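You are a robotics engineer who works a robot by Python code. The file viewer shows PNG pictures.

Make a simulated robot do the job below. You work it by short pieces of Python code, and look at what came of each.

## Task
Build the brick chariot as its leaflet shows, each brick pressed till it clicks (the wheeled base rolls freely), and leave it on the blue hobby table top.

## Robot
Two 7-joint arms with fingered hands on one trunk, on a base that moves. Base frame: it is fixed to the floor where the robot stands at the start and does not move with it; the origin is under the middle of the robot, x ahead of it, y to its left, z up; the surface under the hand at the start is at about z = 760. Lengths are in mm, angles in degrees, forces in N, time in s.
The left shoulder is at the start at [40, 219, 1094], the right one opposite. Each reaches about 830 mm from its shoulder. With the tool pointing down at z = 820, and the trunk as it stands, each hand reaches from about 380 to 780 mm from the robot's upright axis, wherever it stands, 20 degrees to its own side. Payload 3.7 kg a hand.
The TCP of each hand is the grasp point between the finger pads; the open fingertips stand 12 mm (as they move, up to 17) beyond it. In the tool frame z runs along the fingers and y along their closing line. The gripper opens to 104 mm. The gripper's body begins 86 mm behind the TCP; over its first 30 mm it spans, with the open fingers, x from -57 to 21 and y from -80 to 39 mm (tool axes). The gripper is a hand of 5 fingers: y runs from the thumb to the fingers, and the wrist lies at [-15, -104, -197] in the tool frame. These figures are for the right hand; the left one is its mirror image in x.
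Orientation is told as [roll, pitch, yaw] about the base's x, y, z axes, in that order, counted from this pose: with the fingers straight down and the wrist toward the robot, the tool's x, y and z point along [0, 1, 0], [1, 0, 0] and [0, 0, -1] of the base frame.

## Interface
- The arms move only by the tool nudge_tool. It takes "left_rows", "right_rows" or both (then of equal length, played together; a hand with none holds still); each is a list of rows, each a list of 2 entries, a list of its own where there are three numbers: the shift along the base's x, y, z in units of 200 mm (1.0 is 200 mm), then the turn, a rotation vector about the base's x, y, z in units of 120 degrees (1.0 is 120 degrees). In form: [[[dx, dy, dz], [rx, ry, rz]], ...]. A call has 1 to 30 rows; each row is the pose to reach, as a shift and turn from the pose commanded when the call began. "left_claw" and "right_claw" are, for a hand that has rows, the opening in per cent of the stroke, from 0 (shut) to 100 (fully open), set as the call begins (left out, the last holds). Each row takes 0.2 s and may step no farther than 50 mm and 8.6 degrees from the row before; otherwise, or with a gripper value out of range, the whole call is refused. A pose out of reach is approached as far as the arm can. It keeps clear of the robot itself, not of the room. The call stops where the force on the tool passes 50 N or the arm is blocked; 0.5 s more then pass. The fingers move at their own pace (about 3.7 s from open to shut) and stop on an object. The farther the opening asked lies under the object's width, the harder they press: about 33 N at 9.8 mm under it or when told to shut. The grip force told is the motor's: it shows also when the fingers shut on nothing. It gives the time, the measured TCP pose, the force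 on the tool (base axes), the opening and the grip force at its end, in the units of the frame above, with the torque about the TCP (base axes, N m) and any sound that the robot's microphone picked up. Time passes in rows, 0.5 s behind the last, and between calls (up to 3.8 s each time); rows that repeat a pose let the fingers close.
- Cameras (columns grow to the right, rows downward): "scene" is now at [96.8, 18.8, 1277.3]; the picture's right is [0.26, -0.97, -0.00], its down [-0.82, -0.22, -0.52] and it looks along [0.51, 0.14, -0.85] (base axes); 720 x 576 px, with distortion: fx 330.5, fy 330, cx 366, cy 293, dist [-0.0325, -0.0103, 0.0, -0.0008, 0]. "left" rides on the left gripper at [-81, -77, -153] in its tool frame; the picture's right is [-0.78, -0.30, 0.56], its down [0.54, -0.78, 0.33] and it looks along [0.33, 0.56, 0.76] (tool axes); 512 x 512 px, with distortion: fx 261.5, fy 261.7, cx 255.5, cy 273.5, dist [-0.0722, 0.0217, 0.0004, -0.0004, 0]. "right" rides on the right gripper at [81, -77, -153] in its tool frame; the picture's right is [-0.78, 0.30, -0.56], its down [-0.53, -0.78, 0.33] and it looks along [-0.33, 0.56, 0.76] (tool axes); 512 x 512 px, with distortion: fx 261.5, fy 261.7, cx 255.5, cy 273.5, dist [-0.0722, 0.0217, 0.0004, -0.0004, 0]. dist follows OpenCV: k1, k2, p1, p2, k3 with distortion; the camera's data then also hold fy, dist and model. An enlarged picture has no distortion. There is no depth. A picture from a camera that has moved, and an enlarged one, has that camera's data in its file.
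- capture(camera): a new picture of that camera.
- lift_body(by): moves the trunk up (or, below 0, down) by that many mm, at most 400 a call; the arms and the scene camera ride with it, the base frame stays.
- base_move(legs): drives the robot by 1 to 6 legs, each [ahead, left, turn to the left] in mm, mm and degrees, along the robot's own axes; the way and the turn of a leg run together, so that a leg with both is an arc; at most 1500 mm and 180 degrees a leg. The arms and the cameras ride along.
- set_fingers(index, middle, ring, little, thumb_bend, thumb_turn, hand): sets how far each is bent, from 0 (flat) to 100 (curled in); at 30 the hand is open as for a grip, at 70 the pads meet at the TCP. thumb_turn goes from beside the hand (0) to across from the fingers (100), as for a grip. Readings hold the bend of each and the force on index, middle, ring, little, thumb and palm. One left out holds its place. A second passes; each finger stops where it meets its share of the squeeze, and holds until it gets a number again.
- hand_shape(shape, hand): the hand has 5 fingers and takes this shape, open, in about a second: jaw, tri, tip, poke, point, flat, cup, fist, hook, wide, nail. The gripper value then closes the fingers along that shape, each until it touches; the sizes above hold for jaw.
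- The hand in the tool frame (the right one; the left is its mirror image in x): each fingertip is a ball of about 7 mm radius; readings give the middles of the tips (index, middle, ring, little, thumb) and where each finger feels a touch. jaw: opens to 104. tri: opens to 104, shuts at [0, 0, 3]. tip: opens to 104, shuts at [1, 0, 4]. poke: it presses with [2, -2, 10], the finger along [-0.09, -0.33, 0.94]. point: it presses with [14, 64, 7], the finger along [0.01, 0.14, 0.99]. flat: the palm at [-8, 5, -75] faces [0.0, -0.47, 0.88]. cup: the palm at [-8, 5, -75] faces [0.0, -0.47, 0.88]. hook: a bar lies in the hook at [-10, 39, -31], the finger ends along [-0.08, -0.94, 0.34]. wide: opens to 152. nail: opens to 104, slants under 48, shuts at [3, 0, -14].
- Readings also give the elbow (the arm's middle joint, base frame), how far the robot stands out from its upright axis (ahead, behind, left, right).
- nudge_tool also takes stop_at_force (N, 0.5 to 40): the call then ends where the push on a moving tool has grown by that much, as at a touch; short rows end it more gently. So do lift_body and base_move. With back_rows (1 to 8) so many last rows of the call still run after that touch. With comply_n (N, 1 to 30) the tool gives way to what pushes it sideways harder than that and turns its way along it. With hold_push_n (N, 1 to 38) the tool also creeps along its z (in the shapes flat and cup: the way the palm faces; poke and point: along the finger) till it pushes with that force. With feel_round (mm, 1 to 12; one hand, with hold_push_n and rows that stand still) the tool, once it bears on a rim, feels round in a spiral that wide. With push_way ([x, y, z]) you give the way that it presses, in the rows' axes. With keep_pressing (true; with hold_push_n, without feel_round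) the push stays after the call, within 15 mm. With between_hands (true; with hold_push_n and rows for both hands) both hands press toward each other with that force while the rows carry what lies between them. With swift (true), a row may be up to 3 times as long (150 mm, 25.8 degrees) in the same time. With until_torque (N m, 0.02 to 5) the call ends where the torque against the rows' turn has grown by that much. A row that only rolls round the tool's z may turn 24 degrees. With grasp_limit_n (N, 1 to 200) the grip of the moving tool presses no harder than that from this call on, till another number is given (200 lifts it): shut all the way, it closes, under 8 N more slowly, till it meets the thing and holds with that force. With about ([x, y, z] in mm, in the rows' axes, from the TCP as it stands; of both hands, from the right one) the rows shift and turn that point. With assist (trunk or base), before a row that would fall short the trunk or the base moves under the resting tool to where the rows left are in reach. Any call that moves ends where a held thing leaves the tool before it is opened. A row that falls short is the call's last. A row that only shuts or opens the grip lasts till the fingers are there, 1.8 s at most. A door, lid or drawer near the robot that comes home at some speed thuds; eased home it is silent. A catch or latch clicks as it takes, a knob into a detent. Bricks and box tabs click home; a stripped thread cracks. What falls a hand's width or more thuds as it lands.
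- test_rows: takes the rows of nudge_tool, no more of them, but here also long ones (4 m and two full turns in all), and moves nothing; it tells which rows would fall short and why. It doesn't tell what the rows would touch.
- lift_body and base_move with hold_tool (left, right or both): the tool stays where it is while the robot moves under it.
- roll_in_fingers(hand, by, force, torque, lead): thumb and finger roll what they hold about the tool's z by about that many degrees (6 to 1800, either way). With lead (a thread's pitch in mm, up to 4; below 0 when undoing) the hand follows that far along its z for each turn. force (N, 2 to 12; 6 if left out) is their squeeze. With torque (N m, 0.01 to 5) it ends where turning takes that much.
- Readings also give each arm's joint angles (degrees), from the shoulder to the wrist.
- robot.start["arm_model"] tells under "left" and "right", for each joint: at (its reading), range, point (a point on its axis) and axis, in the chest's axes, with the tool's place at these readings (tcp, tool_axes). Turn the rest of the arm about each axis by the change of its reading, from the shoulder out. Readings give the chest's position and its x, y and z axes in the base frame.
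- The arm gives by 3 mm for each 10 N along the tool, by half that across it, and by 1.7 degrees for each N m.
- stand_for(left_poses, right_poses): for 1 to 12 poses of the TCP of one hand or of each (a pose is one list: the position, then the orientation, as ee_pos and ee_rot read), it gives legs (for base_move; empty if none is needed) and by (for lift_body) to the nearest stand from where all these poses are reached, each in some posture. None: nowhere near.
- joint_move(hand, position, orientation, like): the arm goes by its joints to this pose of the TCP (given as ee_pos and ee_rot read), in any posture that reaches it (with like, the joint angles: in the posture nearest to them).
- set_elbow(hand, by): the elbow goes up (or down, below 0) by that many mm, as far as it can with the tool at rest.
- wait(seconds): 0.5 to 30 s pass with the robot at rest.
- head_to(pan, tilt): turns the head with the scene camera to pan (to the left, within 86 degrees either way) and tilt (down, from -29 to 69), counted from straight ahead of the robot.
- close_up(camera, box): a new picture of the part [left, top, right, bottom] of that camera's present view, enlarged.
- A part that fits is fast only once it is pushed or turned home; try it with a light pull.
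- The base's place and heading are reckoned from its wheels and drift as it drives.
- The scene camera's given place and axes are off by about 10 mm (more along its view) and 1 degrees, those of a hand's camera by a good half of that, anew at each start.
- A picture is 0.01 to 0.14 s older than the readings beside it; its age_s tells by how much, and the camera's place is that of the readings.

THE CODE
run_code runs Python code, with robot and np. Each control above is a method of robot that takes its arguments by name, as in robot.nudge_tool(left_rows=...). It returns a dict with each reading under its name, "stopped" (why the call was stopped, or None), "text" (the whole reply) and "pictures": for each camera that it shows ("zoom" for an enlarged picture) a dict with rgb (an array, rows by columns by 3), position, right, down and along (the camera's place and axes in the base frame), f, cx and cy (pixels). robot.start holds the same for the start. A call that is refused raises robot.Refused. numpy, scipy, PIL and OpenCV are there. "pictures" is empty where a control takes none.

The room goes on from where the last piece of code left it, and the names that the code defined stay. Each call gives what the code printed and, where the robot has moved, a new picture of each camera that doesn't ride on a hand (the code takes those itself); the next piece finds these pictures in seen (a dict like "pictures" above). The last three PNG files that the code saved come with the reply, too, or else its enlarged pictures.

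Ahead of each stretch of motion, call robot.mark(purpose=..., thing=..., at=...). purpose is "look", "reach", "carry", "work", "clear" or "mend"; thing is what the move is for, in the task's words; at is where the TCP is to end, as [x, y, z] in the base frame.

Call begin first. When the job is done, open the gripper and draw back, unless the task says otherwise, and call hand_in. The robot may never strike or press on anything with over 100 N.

Request:
begin()

```text
The code runs in /workdir/runs/start0.
time: 0.0
left_ee_pos: [597.5, 106.9, 1061.7]
left_ee_rot: [-0.1, 0.1, 0.1]
left_force: [0.4, -0.4, -0.4]
left_moment: [0.03, -0.02, 0.02]
left_grip_width: 103.6
left_gripper_force: 0.2
left_shape: jaw
left_bend: [30.0, 30.0, 30.0, 30.0, 30.0, 97.0]
left_finger forces: [0.0, 0.0, 0.1, 0.0, 0.0, 0.0]
left_fingertips: [[-5.7, 57.3, 2.6], [10.5, 58.6, 4.1], [28.4, 60.0, -0.5], [42.7, 56.6, -19.4], [-0.3, -59.3, 1.7]]
left_joint angles: [85.0, 18.4, -48.1, 81.4, 45.7, -103.9, 42.3]
left_elbow: [344.5, 305.8, 1079.7]
right_ee_pos: [437.1, -223.4, 1031.0]
right_ee_rot: [0.0, 0.1, 0.0]
right_force: [-0.8, -0.1, 0.0]
right_moment: [-0.02, 0.0, -0.02]
right_grip_width: 103.7
right_gripper_force: 0.1
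right_shape: jaw
right_bend: [30.0, 30.0, 30.0, 30.0, 30.0, 97.0]
right_finger forces: [0.1, 0.0, 0.0, 0.0, 0.0, 0.0]
right_fingertips: [[6.5, 58.2, 3.6], [-11.4, 60.1, 4.1], [-28.1, 59.0, -0.2], [-42.4, 56.8, -18.0], [0.0, -59.1, 1.4]]
right_joint angles: [74.8, 50.9, -40.7, 124.1, -113.6, 109.4, -124.6]
right_elbow: [248.0, -455.9, 1054.2]
trunk travel left (down, up): [-332.0, 140.0]
robot x, y, heading: [-1.1, -0.4, 0.0]
stands out: [672.0, 383.0, 382.0, 535.0]
chest position: [2.3, -1.2, 1093.0]
chest axes: [[1.0, 0.0, -0.0023], [0.0, 1.0, 0.0008], [0.0023, -0.0008, 1.0]]
head pan, tilt: [15.0, 58.3]
at 0 s; pictures: scene
```

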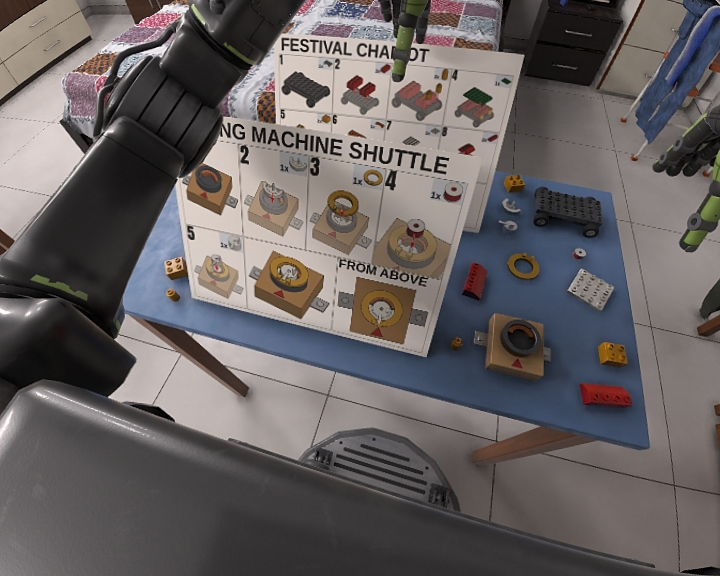

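```python
from PIL import Image
import numpy as np, cv2
def save(p,name):
    Image.fromarray(np.asarray(p['rgb']).astype(np.uint8)).save(name)
print(robot.start.keys())
r=robot.close_up(camera='scene',box=[270,20,530,230]); save(r['pictures']['zoom'],'a.png')
print({k:(v if k!='rgb' else v.shape) for k,v in r['pictures']['zoom'].items()})
r=robot.capture(camera='left'); save(r['pictures']['left'],'b.png')
print({k:(v if k!='rgb' else v.shape) for k,v in r['pictures']['left'].items()})
r=robot.capture(camera='right'); save(r['pictures']['right'],'c.png')
print({k:(v if k!='rgb' else v.shape) for k,v in r['pictures']['right'].items()})
```

```text
dict_keys(['stopped', 'text', 'time', 'left_ee_pos', 'left_ee_rot', 'left_force', 'left_moment', 'left_grip_width', 'left_gripper_force', 'left_shape', 'left_bend', 'left_finger forces', 'left_fingertips', 'left_joint angles', 'left_elbow', 'right_ee_pos', 'right_ee_rot', 'right_force', 'right_moment', 'right_grip_width', 'right_gripper_force', 'right_shape', 'right_bend', 'right_finger forces', 'right_fingertips', 'right_joint angles', 'right_elbow', 'trunk travel left (down, up)', 'robot x, y, heading', 'stands out', 'chest position', 'chest axes', 'head pan, tilt', 'pictures', 'arm_model'])
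{'position': array([  96.8,   18.8, 1277.3]), 'right': array([ 0.2593, -0.9658, -0.0013]), 'down': array([-0.8225, -0.2201, -0.5244]), 'along': array([ 0.5062,  0.1371, -0.8515]), 'f': 857.1, 'cx': 265.3, 'cy': 742.2, 'age_s': 0.023, 'rgb': (579, 720, 3)}
{'position': array([ 520.8,   25.4, 1213.6]), 'right': array([-0.297 , -0.7766, -0.5556]), 'down': array([-0.7783,  0.534 , -0.3304]), 'along': array([ 0.5532,  0.3343, -0.763 ]), 'f': 261.5, 'cx': 255.5, 'cy': 273.5, 'fy': 261.7, 'dist': array([-0.0722,  0.0217,  0.0004, -0.0004,  0.    ]), 'model': 'radial', 'age_s': 0.029, 'rgb': (512, 512, 3)}
{'position': array([ 362.8, -143.4, 1183.9]), 'right': array([ 0.2962, -0.7766,  0.556 ]), 'down': array([-0.7774, -0.5342, -0.3321]), 'along': array([ 0.5549, -0.3338, -0.762 ]), 'f': 261.5, 'cx': 255.5, 'cy': 273.5, 'fy': 261.7, 'dist': array([-0.0722,  0.0217,  0.0004, -0.0004,  0.    ]), 'model': 'radial', 'age_s': 0.033, 'rgb': (512, 512, 3)}
at 0 s; pictures: a.png, b.png, c.png
```

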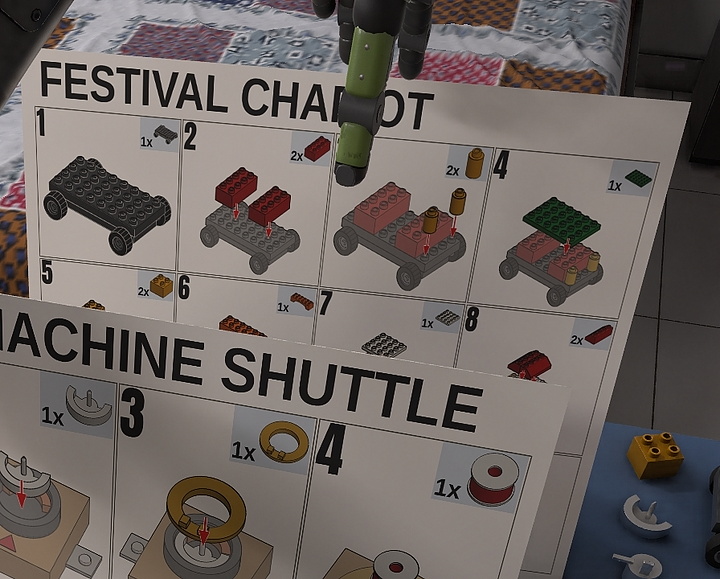

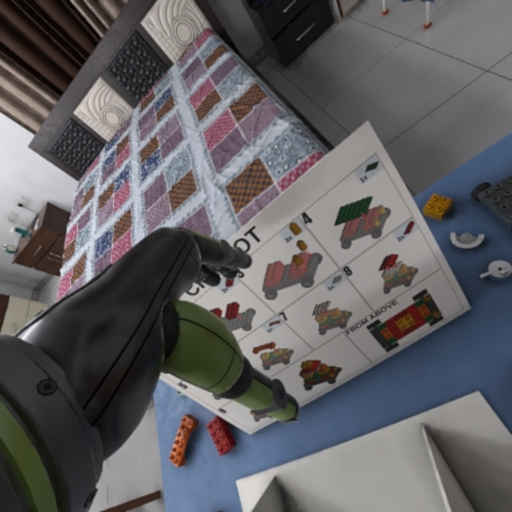

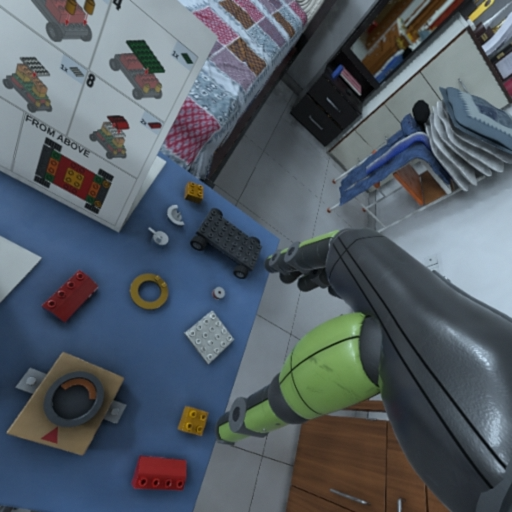

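```python
def zoom(cam,box,name=None):
    r=robot.close_up(camera=cam,box=box); p=r['pictures']['zoom']
    if name: save(p,name)
    return p
z1=zoom('left',[240,190,360,310],'a.png')
z2=zoom('left',[320,150,440,270],'b.png')
z3=zoom('left',[240,280,370,410],'c.png')
print(z1['rgb'].shape)
```

```text
(512, 512, 3)
at 0 s; pictures: a.png, b.png, c.png
```

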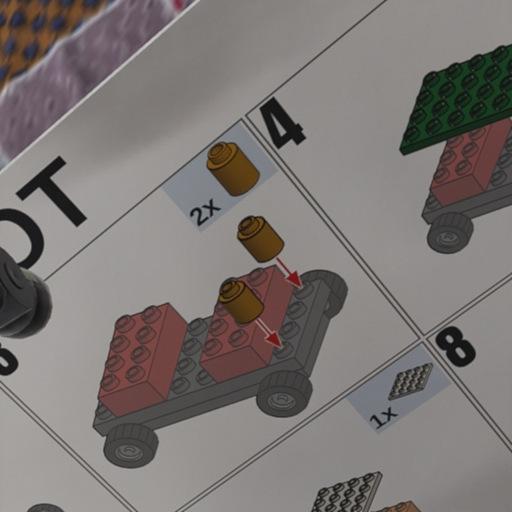

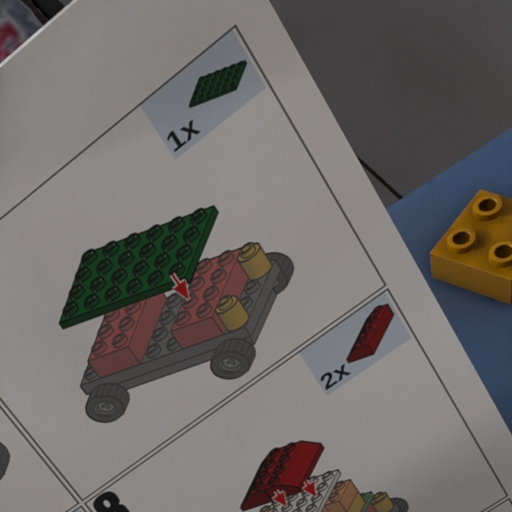

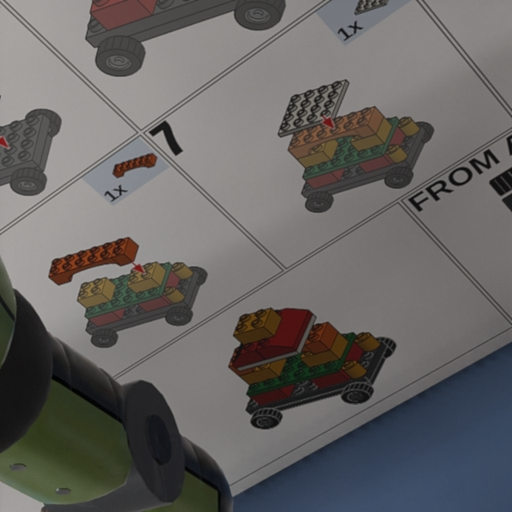

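```python
def K_of(p):
    return np.array([[p['f'],0,p['cx']],[0,p.get('fy',p['f']),p['cy']],[0,0,1.]])
def R_of(p): return np.array([p['right'],p['down'],p['along']],float)
def ray(p,uv):
    uv=np.array(uv,float).reshape(-1,1,2)
    d=np.array(p['dist'],float) if p.get('dist') is not None else None
    n=cv2.undistortPoints(uv,K_of(p),d).reshape(-1,2)
    v=np.c_[n,np.ones(len(n))]@R_of(p)
    return v/np.linalg.norm(v,axis=1,keepdims=True)
def onz(p,uv,z):
    v=ray(p,uv); o=np.array(p['position'],float)
    P=o+v*((z-o[2])/v[:,2])[:,None]
    return P[0] if len(P)==1 else P
def proj(p,P):
    P=np.array(P,float).reshape(-1,3)
    c=(P-np.array(p['position']))@R_of(p).T
    x=c[:,0]/c[:,2]; y=c[:,1]/c[:,2]
    if p.get('dist') is not None:
        k1,k2,p1,p2,k3=p['dist']; r2=x*x+y*y; s=1+k1*r2+k2*r2*r2+k3*r2**3
        x,y=x*s+2*p1*x*y+p2*(r2+2*x*x), y*s+p1*(r2+2*y*y)+2*p2*x*y
    return np.c_[x*p['f']+p['cx'],y*p.get('fy',p['f'])+p['cy']]
def tri(obs):
    A=np.zeros((3,3));b=np.zeros(3);L=[]
    for p,uv in obs:
        v=ray(p,uv)[0];o=np.array(p['position'],float);M=np.eye(3)-np.outer(v,v);A+=M;b+=M@o;L.append((M,o))
    X=np.linalg.solve(A,b)
    return X,[round(float(np.linalg.norm(M@(X-o))),1) for M,o in L]
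S0=robot.start['pictures']['scene']
L0=robot.capture(camera='left')['pictures']['left']
R0=robot.capture(camera='right')['pictures']['right']
np.set_printoptions(precision=2,suppress=True,linewidth=160)
print('top right',tri([(S0,(523,55)),(L0,(368,121)),(R0,(217,39))]))
print('bot right',tri([(S0,(478,233)),(L0,(470,309)),(R0,(118,232))]))
print('bot left',onz(L0,(252,433),760))
print('yellow',tri([(S0,(514,181)),(L0,(438,204)),(R0,(194,190))]))
print('bobbin',tri([(S0,(580,252)),(R0,(219,292))]))
print('yellow2',tri([(S0,(615,351)),(R0,(194,421))]))
```

```text
top right (array([ 720.81,  -59.54, 1036.03]), [13.5, 10.9, 6.0])
bot right (array([582.53, -72.38, 775.65]), [10.6, 10.8, 7.4])
bot left [554.36 345.31 760.  ]
yellow (array([ 735.17, -131.37,  795.17]), [11.9, 10.2, 6.7])
bobbin (array([ 557.92, -257.59,  814.49]), [1.9, 1.9])
yellow2 (array([ 374.25, -302.37,  807.24]), [1.3, 1.3])
at 0 s; pictures: none, as the robot has not moved
```

```python
def mosaic(cam,p0,origin,ex,ey,W,H,s,tile=85,step=75):
    # plane picture: pixel (u,v)->origin+ex*u/s+ey*v/s
    u,v=np.meshgrid(np.arange(int(W*s)),np.arange(int(H*s)))
    P=np.array(origin)+u[...,None]/s*np.array(ex)+v[...,None]/s*np.array(ey)
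    P=P.reshape(-1,3); uv=proj(p0,P)
    h,w=p0['rgb'].shape[:2]
    out=np.zeros((len(P),3),np.uint8)
    ok=(uv[:,0]>=0)&(uv[:,0]<w)&(uv[:,1]>=0)&(uv[:,1]<h)&((P-p0['position'])@p0['along']>0)
    ti=(uv//step).astype(int); n=0
    for a,b in np.unique(ti[ok],axis=0):
        m=ok&(ti[:,0]==a)&(ti[:,1]==b)
        x0=int(np.clip(a*step-(tile-step)//2,0,w-tile)); y0=int(np.clip(b*step-(tile-step)//2,0,h-tile))
        z=zoom(cam,[x0,y0,x0+tile,y0+tile]); n+=1
        q=proj(z,P[m]).astype(np.float32)
        from scipy.ndimage import map_coordinates
        im=np.asarray(z['rgb'])
        out[m]=np.stack([map_coordinates(im[...,c],[q[:,1],q[:,0]],order=1,mode='nearest') for c in range(3)],1)
    print('tiles',n)
    return out.reshape(u.shape+(3,))
import time
t=time.time()
TR=onz(L0,(368,121),1030); BR=onz(L0,(470,309),765); BL=onz(L0,(252,433),765)
print(TR,BR,BL)
ex=(BR-BL)/np.linalg.norm(BR-BL); ey=BR-TR; ey-=ex*(ey@ex); Hh=np.linalg.norm(ey); ey/=Hh
Ww=np.linalg.norm(BR-BL); org=BL-ey*Hh
ML=mosaic('left',L0,org,ex,ey,Ww,Hh,5)
Image.fromarray(ML).save('leafL.png'); print(time.time()-t,ML.shape)
```

```text
[ 722.4   -50.29 1030.  ] [586.58 -63.86 765.  ] [553.99 341.78 765.  ]
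tiles 20
16.186792850494385 (1490, 2034, 3)
at 0 s; pictures: none, as the robot has not moved
```

View /workdir/runs/start0/leafL.png

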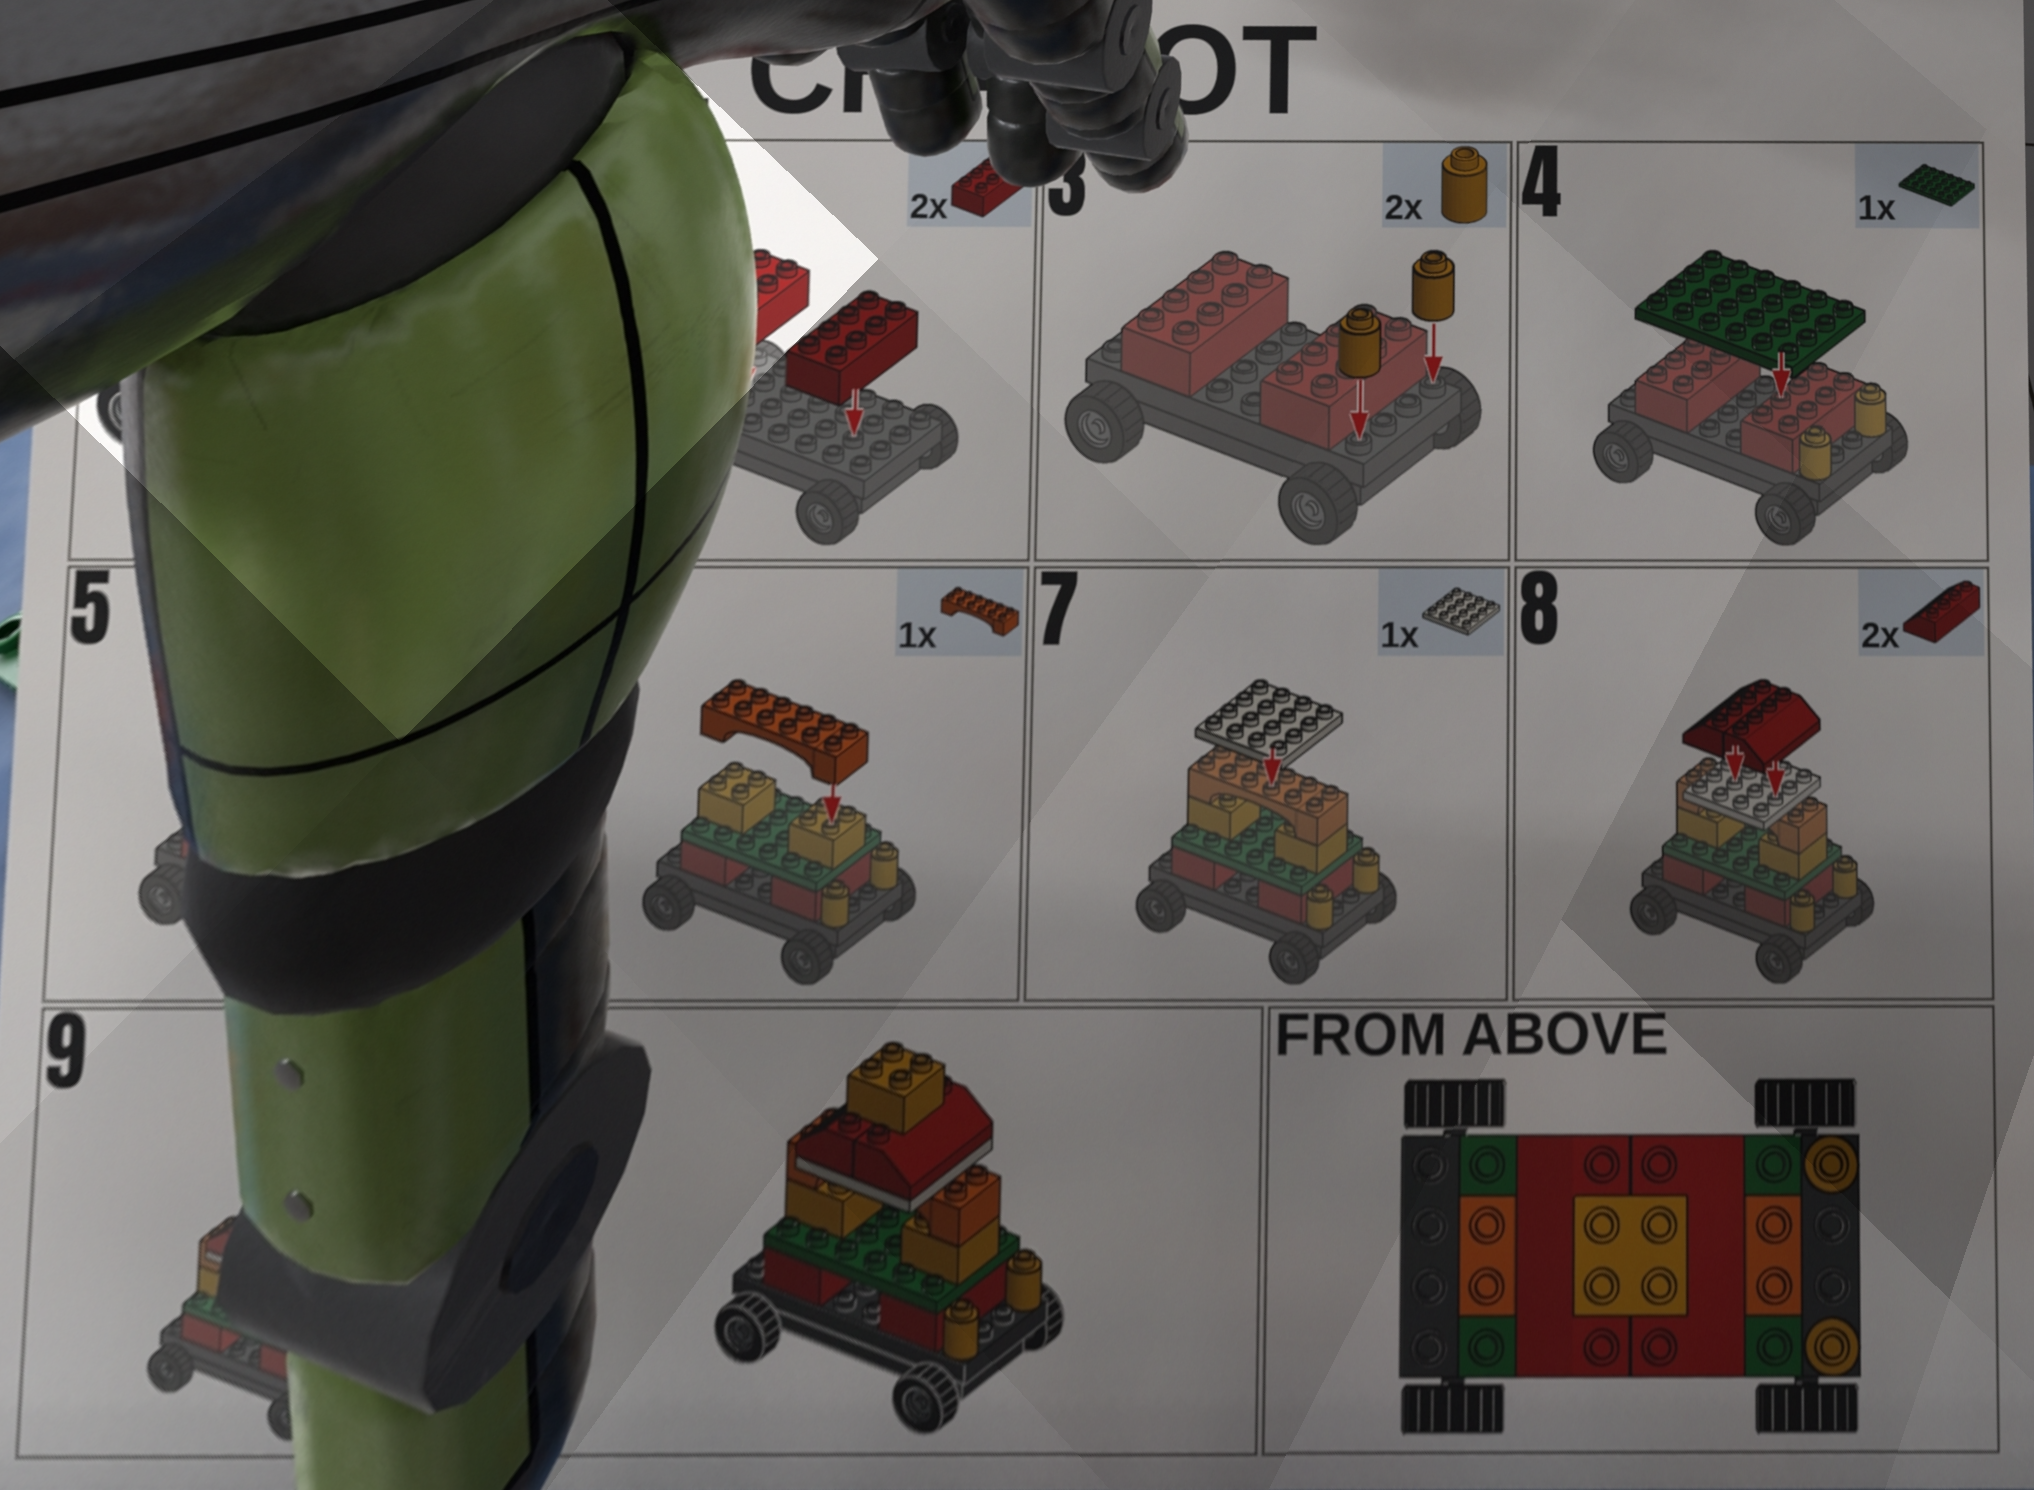

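```python
za=zoom('scene',[430,160,670,352],'a.png')
zb=zoom('scene',[430,290,670,482],'b.png')
zc=zoom('scene',[100,170,300,330],'c.png')
```

```text
at 0 s; pictures: a.png, b.png, c.png
```

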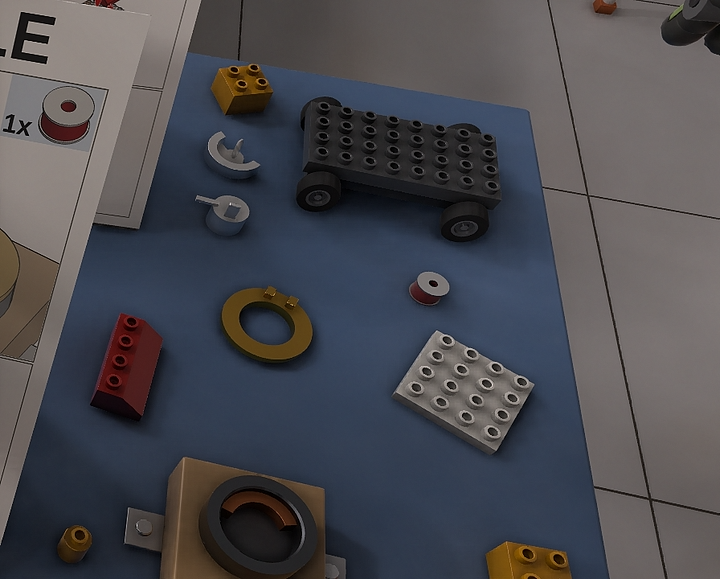

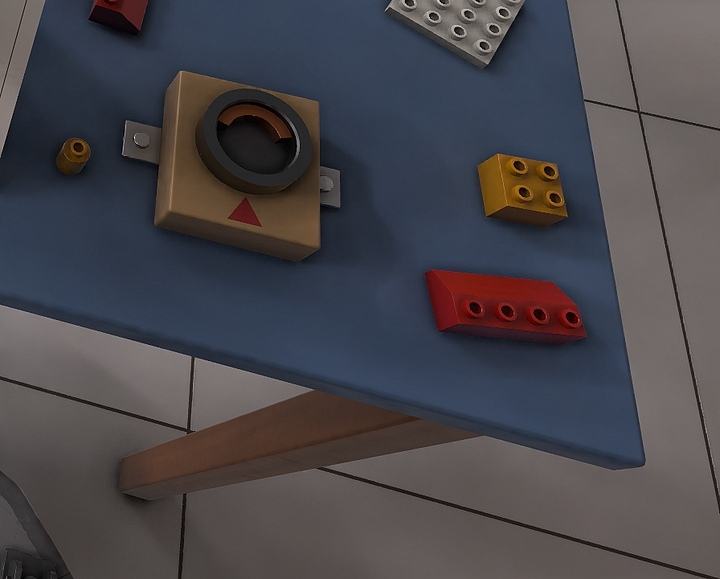

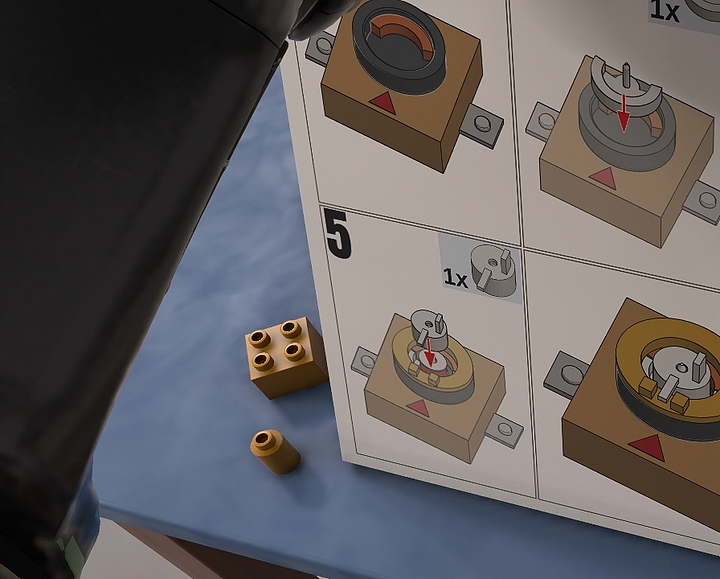

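```python
zd=zoom('left',[130,360,280,510],'a.png')
ze=zoom('right',[170,180,280,290],'b.png')
zf=zoom('right',[25,250,115,340],'c.png')
```

```text
at 0 s; pictures: a.png, b.png, c.png
```

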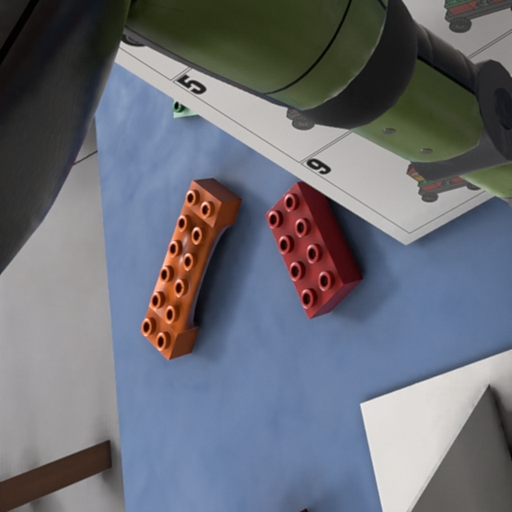

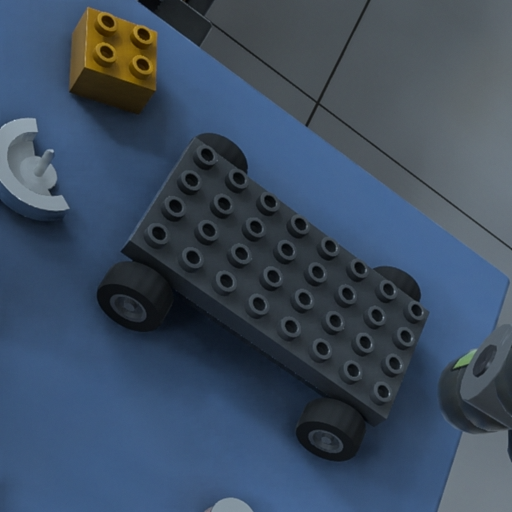

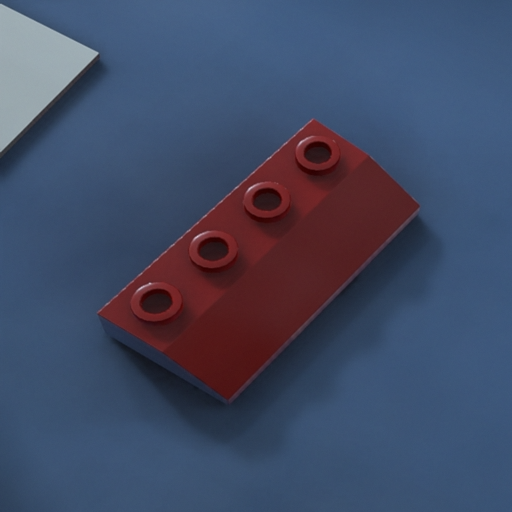

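```python
import json
print(robot.start['arm_model'])
for n,uv in dict(fr=(649,447),br=(611,193),fl=(124,308),shutBL=(194,299),shutBR=(427,357),charBR=(478,233),base=(567,212),y1=(514,187),y2=(611,356),y3=(177,271),r1=(456,345),r2=(174,297),sl1=(473,283),sl2=(604,396),wh=(591,290)).items():
    print(n,onz(S0,uv,765))
for n,uv in dict(arch=(184,441),red=(222,436),green=(183,392),ledge1=(158,392),ledge2=(166,511),charBL=(252,433),charBR=(470,309),y1=(438,209)).items():
    print('L',n,onz(L0,uv,765))
for n,uv in dict(br=(279,237),y1=(194,196),y2=(193,421),charBR=(118,232),sl2=(160,474),redge=(194,511)).items():
    print('R',n,onz(R0,uv,765))
print('shuttle TR',tri([(S0,(482,158)),(L0,(481,392)),(R0,(41,257))]))
print('shuttle TL',onz(L0,(237,481),1030))
```

```text
{'left': {'at': [85.03, 18.38, -48.13, 81.43, 45.66, -103.94, 42.26], 'range': [[-66.0, 170.0], [-23.0, 147.0], [-147.0, 147.0], [2.0, 144.0], [-164.0, 164.0], [-115.0, 115.0], [-172.0, 172.0]], 'point': [[37.5, 151.5, 0.6], [37.5, 220.0, 0.5], [127.5, 250.0, -7.1], [343.3, 305.9, -12.1], [401.2, 253.2, 43.1], [486.4, 123.5, 167.9], [519.6, 123.5, 124.1]], 'axis': [[0.0, -1.0, 0.0008], [0.0844, 0.0008, 0.9964], [-0.9456, -0.3153, 0.0803], [0.1469, -0.634, -0.7593], [-0.4279, 0.6513, -0.6266], [-0.5352, -0.7413, -0.405], [-0.6038, 0.0005, 0.7971]], 'slides': [False, False, False, False, False, False, False], 'tcp': [591.4, 108.3, -29.1], 'tool_axes': [[-0.0012, 1.0, -0.0015], [1.0, 0.0012, 0.0025], [0.0025, -0.0015, -1.0]]}, 'right': {'at': [74.78, 50.88, -40.72, 124.14, -113.61, 109.42, -124.64], 'range': [[-66.0, 170.0], [-23.0, 147.0], [-147.0, 147.0], [2.0, 144.0], [-164.0, 164.0], [-115.0, 115.0], [-172.0, 172.0]], 'point': [[37.5, -149.8, 0.8], [37.5, -218.3, 0.8], [95.5, -292.1, -14.7], [244.5, -456.2,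 -39.1], [283.4, -391.6, 20.1], [328.4, -237.0, 137.2], [361.6, -237.0, 93.4]], 'axis': [[0.0, -1.0, 0.0008], [-0.2603, -0.0008, -0.9655], [0.6092, -0.7759, -0.1636], [-0.3979, -0.4776, 0.7833], [0.2258, 0.7765, 0.5882], [-0.6555, 0.5678, -0.498], [0.6046, -0.0007, -0.7966]], 'slides': [False, False, False, False, False, False, False], 'tcp': [433.5, -222.2, -59.7], 'tool_axes': [[-0.0001, 1.0, -0.0009], [1.0, 0.0001, 0.0035], [0.0035, -0.0009, -1.0]]}}
fr [ 252.27 -368.69  765.  ]
br [ 811.02 -376.36  765.  ]
fl [257.47 515.51 765.  ]
shutBL [308.17 399.85 765.  ]
shutBR [308.58 -26.59 765.  ]
charBR [601.6  -84.14 765.  ]
base [ 716.35 -269.65  765.  ]
y1 [ 766.56 -153.52  765.  ]
y2 [ 387.73 -324.97  765.  ]
y3 [355.5  465.06 765.  ]
r1 [341.77 -69.87 765.  ]
r2 [302.28 438.2  765.  ]
sl1 [474.02 -85.54 765.  ]
sl2 [ 314.86 -306.75  765.  ]
wh [ 516.23 -302.53  765.  ]
L arch [587.81 518.18 765.  ]
L red [568.69 412.27 765.  ]
L green [685.24 498.51 765.  ]
L ledge1 [715.76 584.55 765.  ]
L ledge2 [478.16 599.36 765.  ]
L charBL [553.99 341.78 765.  ]
L charBR [586.58 -63.86 765.  ]
L y1 [ 743.82 -125.96  765.  ]
R br [ 797.28 -350.54  765.  ]
R y1 [ 740.83 -137.86  765.  ]
R y2 [ 375.63 -317.2   765.  ]
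R charBR [580.01 -72.89 765.  ]
R sl2 [ 302.08 -300.59  765.  ]
R redge [ 273.4  -367.86  765.  ]
shuttle TR (array([478.93, -32.62, 973.95]), [37.2, 46.5, 67.3])
shuttle TL [ 508.49  178.87 1030.  ]
at 0 s; pictures: none, as the robot has not moved
```

```python
lib=r'''
from scipy.spatial.transform import Rotation as Rot
from scipy.optimize import least_squares
from scipy.ndimage import map_coordinates, gaussian_filter
def T_(R=np.eye(3),t=(0,0,0)):
    T=np.eye(4);T[:3,:3]=R;T[:3,3]=t;return T
def Rz(d): return Rot.from_euler('z',d,degrees=True).as_matrix()
def Rx(d): return Rot.from_euler('x',d,degrees=True).as_matrix()
def Ry(d): return Rot.from_euler('y',d,degrees=True).as_matrix()
def ap(T,P): return np.asarray(P,float)@T[:3,:3].T+T[:3,3]
def Tv(v): return T_(Rot.from_rotvec(np.radians(v[3:6])).as_matrix(),v[:3])
def show(T): return np.r_[T[:3,3],Rot.from_matrix(T[:3,:3]).as_euler('xyz',degrees=True)]
inv=np.linalg.inv
RT0=np.array([[0,1,0],[1,0,0],[0,0,-1.]]).T
def Ttool(r,h): return T_(Rot.from_euler('xyz',r[h+'_ee_rot'],degrees=True).as_matrix()@RT0,r[h+'_ee_pos'])
def Tcam(p):
    U,_,V=np.linalg.svd(R_of(p).T); return T_(U@V,p['position'])
def pnp(p,obj,uv):
    obj=np.array(obj,float);uv=np.array(uv,float)
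    d=np.array(p['dist'],float) if p.get('dist') is not None else None
    n,rv,tv,e=cv2.solvePnPGeneric(obj,uv,K_of(p),d,flags=cv2.SOLVEPNP_SQPNP)
    Ts=[Tcam(p)@T_(cv2.Rodrigues(r)[0],t.ravel()) for r,t in zip(rv,tv)]
    return max(Ts,key=lambda T:T[2,2])
'''
exec(lib)
c=[(-24,56,0),(24,56,0),(24,-56,0),(-24,-56,0)]
Tb=pnp(ze,c,[(157,233),(205,155),(416,310),(383,392)]); print(show(Tb))
Tb2=pnp(za,c,[(322,152),(325,106),(488,136),(493,185)]); print(show(Tb2))
zg=zoom('right',[183,200,268,285]); 
Image.fromarray(cv2.resize(np.clip(zg['rgb']*2.0,0,255).astype(np.uint8),None,fx=2,fy=2,interpolation=cv2.INTER_CUBIC)).save('a.png')
zh=zoom('scene',[495,160,615,256]); 
Image.fromarray(cv2.resize(np.clip(zh['rgb']*2.0,0,255).astype(np.uint8),None,fx=1.5,fy=1.5,interpolation=cv2.INTER_CUBIC)).save('b.png')
print(zg['f'],zh['f'],zh['rgb'].shape)
```

```text
[ 678.08 -240.28  803.4    -0.61    0.68   -0.53]
[ 685.95 -252.18  812.21   -0.23   -1.66   -1.67]
1558.8 1861.6 (579, 720, 3)
at 0 s; pictures: a.png, b.png
```

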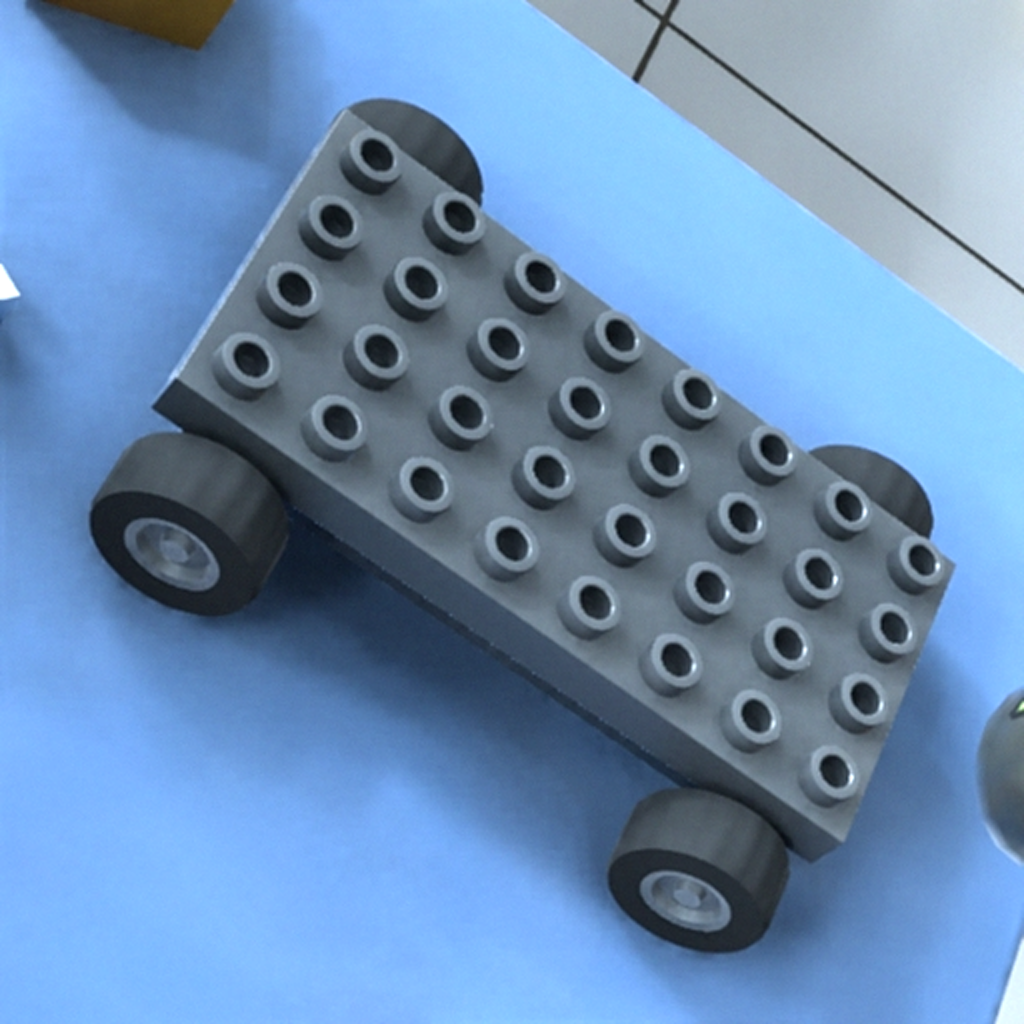

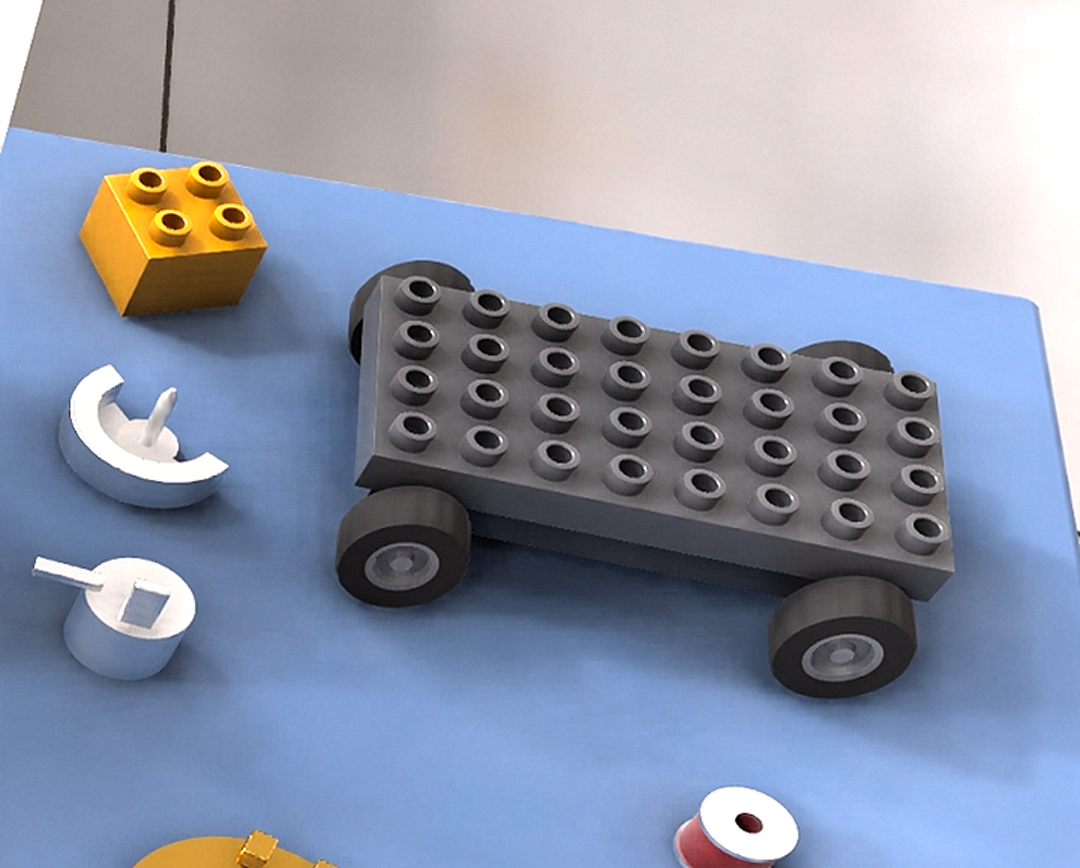

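```python
DIM=dict(hs=4.5,ro=4.7,ri=2.8,gap=0.1)
KINDS=dict(base=(4,8,9.6),red=(4,2,19.2),green=(4,6,6.4),yel=(2,2,19.2),arch=(2,6,19.2),white=(4,4,6.4),slope=(4,2,19.2),rnd=(1,1,19.2))
def studs(kind):
    nx,ny,H=KINDS[kind]
    S=[((i-(nx-1)/2)*16,(j-(ny-1)/2)*16,H+DIM['hs']) for i in range(nx) for j in range(ny)]
    if kind=='slope': S=[s for s in S if s[1]>0]
    return np.array(S)
def model(kind):
    # edge points P, tangents D, tag (0 hole,1 stud rim,2 body); origin at the bottom middle
    nx,ny,H=KINDS[kind];P=[];D=[];G=[]
    def circ(c,r,n,g):
        for a in np.arange(n)*2*np.pi/n:
            P.append((c[0]+r*np.cos(a),c[1]+r*np.sin(a),c[2]));D.append((-np.sin(a),np.cos(a),0));G.append(g)
    def line(a,b,g=2,n=None):
        a=np.array(a,float);b=np.array(b,float);L=np.linalg.norm(b-a);n=n or max(3,int(round(L/16))*10)
        for t in (np.arange(n)+.5)/n*0.9+0.05: P.append(a+(b-a)*t);D.append((b-a)/L);G.append(g)
    for s in studs(kind): circ(s,DIM['ri'],16,0);circ(s,DIM['ro'],16,1)
    a=nx*8-DIM['gap'];b=ny*8-DIM['gap']
    if kind=='rnd':
        circ((0,0,H),DIM.get('rr',7.8),32,2);circ((0,0,0),DIM.get('rr',7.8),32,3)
    elif kind=='slope':
        l=DIM.get('lip',3.5)
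        line((-a,b,H),(a,b,H));line((-a,0,H),(a,0,H));line((-a,-b,l),(a,-b,l));line((-a,-b,0),(a,-b,0),3);line((-a,b,0),(a,b,0),3)
        for x in(-a,a):
            line((x,b,H),(x,0,H));line((x,0,H),(x,-b,l),n=10);line((x,b,0),(x,b,H),n=10);line((x,-b,0),(x,b,0),3)
    else:
        C=[(-a,-b),(a,-b),(a,b),(-a,b)]
        for i in range(4):
            line(C[i]+(H,),C[(i+1)%4]+(H,)); line(C[i]+(0,),C[i]+(H,),n=10 if H>12 else 4)
            if not(kind=='arch' and i%2): line(C[i]+(0,),C[(i+1)%4]+(0,),3)
    return np.array(P,float),np.array(D,float),np.array(G)
def inside(kind,Q,m=0.12):
    nx,ny,H=KINDS[kind];a=nx*8-DIM['gap']-m;b=ny*8-DIM['gap']-m
    x,y,z=Q[...,0],Q[...,1],Q[...,2]
    foot=(abs(x)<a)&(abs(y)<b)
    ins=foot&(z>m)&(z<H-m)
    if kind=='rnd': ins&=np.hypot(x,y)<DIM.get('rr',7.8)-m
    if kind=='slope': ins&=z<H+y*(H-DIM.get('lip',3.5))/16-2*m
    dx=(x+nx*8)%16-8;dy=(y+ny*8)%16-8
    st=foot&(np.hypot(dx,dy)<DIM['ro']-m)&(z>=H-m)&(z<H+DIM['hs']-m)
    if kind=='slope': st&=y>0
    return ins|st
def visible(Pw,o,occ):
    v=o-Pw;v/=np.linalg.norm(v,axis=1,keepdims=True)
    ts=np.r_[np.arange(0.4,6,0.4),np.arange(6,90,1.5)]
    Q=Pw[:,None]+v[:,None]*ts[None,:,None];vis=np.ones(len(Pw),bool)
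    for k,T in occ:
        if k=='ball': vis&=~(np.linalg.norm(Q-T[:3],axis=2)<T[3]).any(1)
        else: vis&=~inside(k,ap(inv(T),Q)).any(1)
    return vis
def prep(p):
    if '_g' not in p: p['_g']=gaussian_filter(np.sqrt(np.asarray(p['rgb'],float)+4)*16,(0.9,0.9,0))
    return p['_g']
def match(p,Pw,Dw,G,k,thr=1.5):
    im=prep(p);uv=proj(p,Pw);t=proj(p,Pw+Dw*0.1)-uv;t/=np.linalg.norm(t,axis=1,keepdims=True)+1e-9
    n=np.c_[-t[:,1],t[:,0]];s=np.arange(-k-1,k+1.01,0.5)
    q=uv[:,None]+n[:,None]*s[None,:,None]
    pr=np.stack([map_coordinates(im[...,c],[q[...,1],q[...,0]],order=1,mode='nearest') for c in range(3)],-1)
    gv=pr[:,2:]-pr[:,:-2];g=np.linalg.norm(gv,axis=2);s=s[1:-1]
    g=np.where((G==0)[:,None]&(gv.sum(2)<0),0,g)   # holes are dark inside
    sc=g*np.exp(-0.5*(s/(0.9*k))**2);i=np.clip(sc.argmax(1),1,len(s)-2);r=np.arange(len(i))
    for _ in range(3):
        i=np.clip(i+(g[r,i+1]>g[r,i]).astype(int)-((g[r,i-1]>g[r,i])&~(g[r,i+1]>g[r,i])).astype(int),1,len(s)-2)
    a,b,c=g[r,i-1],g[r,i],g[r,i+1];off=s[i]+0.5*np.clip(0.5*(a-c)/(a-2*b+c-1e-9),-1,1)
    h,w=im.shape[:2]
    ok=(b>thr)&(b>=a)&(b>=c)&(uv[:,0]>3)&(uv[:,0]<w-4)&(uv[:,1]>3)&(uv[:,1]<h-4)
    if p.get('_mask') is not None:
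        ok&=p['_mask'][np.clip(uv[:,1].astype(int),0,h-1),np.clip(uv[:,0].astype(int),0,w-1)]
    return uv+n*off[:,None],n,ok,np.clip(b/8,0.2,1)
def parts_of(m): return [(m,np.eye(4))] if isinstance(m,str) else m
def bigmodel(m):
    P=[];D=[];G=[]
    for k,Tl in parts_of(m):
        a,b,c=model(k);P.append(ap(Tl,a));D.append(b@Tl[:3,:3].T);G.append(c)
    return np.vstack(P),np.vstack(D),np.concatenate(G)
def fit(ps,m,T,free=(0,1,2,3,4,5),ks=(8,5,3,2,2),occ=[],tags=(0,1,2,3),quiet=False):
    if isinstance(ps,dict): ps=[ps]
    P,D,G=bigmodel(m);free=list(free)
    for k in ks:
        M=[]
        for p in ps:
            Pw=ap(T,P);vis=visible(Pw,np.array(p['position']),[(kk,T@Tl) for kk,Tl in parts_of(m)]+occ)&np.isin(G,tags)
            q,n,ok,w=match(p,Pw,D@T[:3,:3].T,G,k);ok&=vis;M.append((p,ok,q[ok],n[ok],w[ok]))
        def mk(x):
            v=np.zeros(6);v[free]=x;return T@Tv(v)
        def res(x):
            Tn=mk(x);return np.concatenate([((proj(p,ap(Tn,P[ok]))-q)*n).sum(1)*w for p,ok,q,n,w in M])
        s=least_squares(res,np.zeros(len(free)),loss='cauchy',f_scale=max(0.4,k/5),diff_step=None);T=mk(s.x)
    fit.M=M
    if not quiet: print('fit',show(T),'n',len(s.fun),'med %.2f'%np.median(abs(s.fun)))
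    return T
def draw(p,items,name=None,sc=2,gain=1.4,occ=[]):
    im=cv2.resize(np.clip(np.asarray(p['rgb'])*gain,0,255).astype(np.uint8),None,fx=sc,fy=sc,interpolation=cv2.INTER_CUBIC)
    allp=[(k,T@Tl) for m,T in items for k,Tl in parts_of(m)]
    for j,(m,T) in enumerate(items):
        P,D,G=bigmodel(m);Pw=ap(T,P);vis=visible(Pw,np.array(p['position']),allp+occ)
        for u in (proj(p,Pw[vis])+0.5)*sc-0.5:
            if abs(u).max()<5000: cv2.circle(im,(int(round(u[0])),int(round(u[1]))),1,[(0,255,0),(0,255,255),(255,0,255)][j%3],-1)
    if name: Image.fromarray(im).save(name)
    return im
dz=T_(t=(0,0,-14.1))
TbR=fit(zg,'base',Tb@dz,tags=(0,)); TbS=fit(zh,'base',Tb2@dz,tags=(0,))
def fitdims(p,kind,T,names,k=4):
    T=fit(p,kind,T,ks=(k,),quiet=True);_,ok,q,n,w=fit.M[0]
    def setd(x):
        for nm,v in zip(names,x[6:]):
            if nm=='H': KINDS[kind]=KINDS[kind][:2]+(v,)
            else: DIM[nm]=v
    def res(x):
        setd(x);return ((proj(p,ap(T@Tv(x[:6]),model(kind)[0][ok]))-q)*n).sum(1)*w
    s=least_squares(res,np.r_[np.zeros(6),[KINDS[kind][2] if nm=='H' else DIM[nm] for nm in names]],loss='cauchy',f_scale=0.5);setd(s.x)
    T=T@Tv(s.x[:6]);print(dict(zip(names,s.x[6:].round(2))),show(T),np.median(abs(s.fun)));return T
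for i in range(3): TbS=fitdims(zh,'base',TbS,['hs','ro','ri','gap','H'])
for i in range(3): TbR=fitdims(zg,'base',TbR,['hs','ro','ri','gap','H'])
draw(zg,[('base',TbR)],'a.png');
```

```text
fit [ 679.67 -241.07  787.82   -0.46    0.12   -0.61] n 512 med 0.13
fit [ 685.57 -251.77  798.41    0.07   -0.72   -1.99] n 512 med 0.14
{'hs': np.float64(4.19), 'ro': np.float64(4.57), 'ri': np.float64(2.84), 'gap': np.float64(0.27), 'H': np.float64(9.97)} [ 685.59 -251.79  798.32    0.07   -0.7    -1.97] 0.18442663769304937
{'hs': np.float64(4.19), 'ro': np.float64(4.53), 'ri': np.float64(2.83), 'gap': np.float64(0.26), 'H': np.float64(9.98)} [ 685.57 -251.79  798.32    0.08   -0.7    -1.96] 0.2078201368454892
{'hs': np.float64(4.18), 'ro': np.float64(4.52), 'ri': np.float64(2.83), 'gap': np.float64(0.26), 'H': np.float64(9.97)} [ 685.55 -251.79  798.34    0.08   -0.7    -1.96] 0.20935504647314368
{'hs': np.float64(4.21), 'ro': np.float64(4.61), 'ri': np.float64(2.78), 'gap': np.float64(0.29), 'H': np.float64(10.11)} [ 679.73 -241.13  787.51   -0.5     0.07   -0.62] 0.17683655852320462
{'hs': np.float64(4.21), 'ro': np.float64(4.62), 'ri': np.float64(2.78), 'gap': np.float64(0.29), 'H': np.float64(10.11)} [ 679.73 -241.12  787.52   -0.5     0.07   -0.63] 0.15527140619449054
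{'hs': np.float64(4.21), 'ro': np.float64(4.62), 'ri': np.float64(2.78), 'gap': np.float64(0.29), 'H': np.float64(10.11)} [ 679.72 -241.12  787.53   -0.5     0.07   -0.63] 0.15839761884996412
at 0 s; pictures: a.png
```

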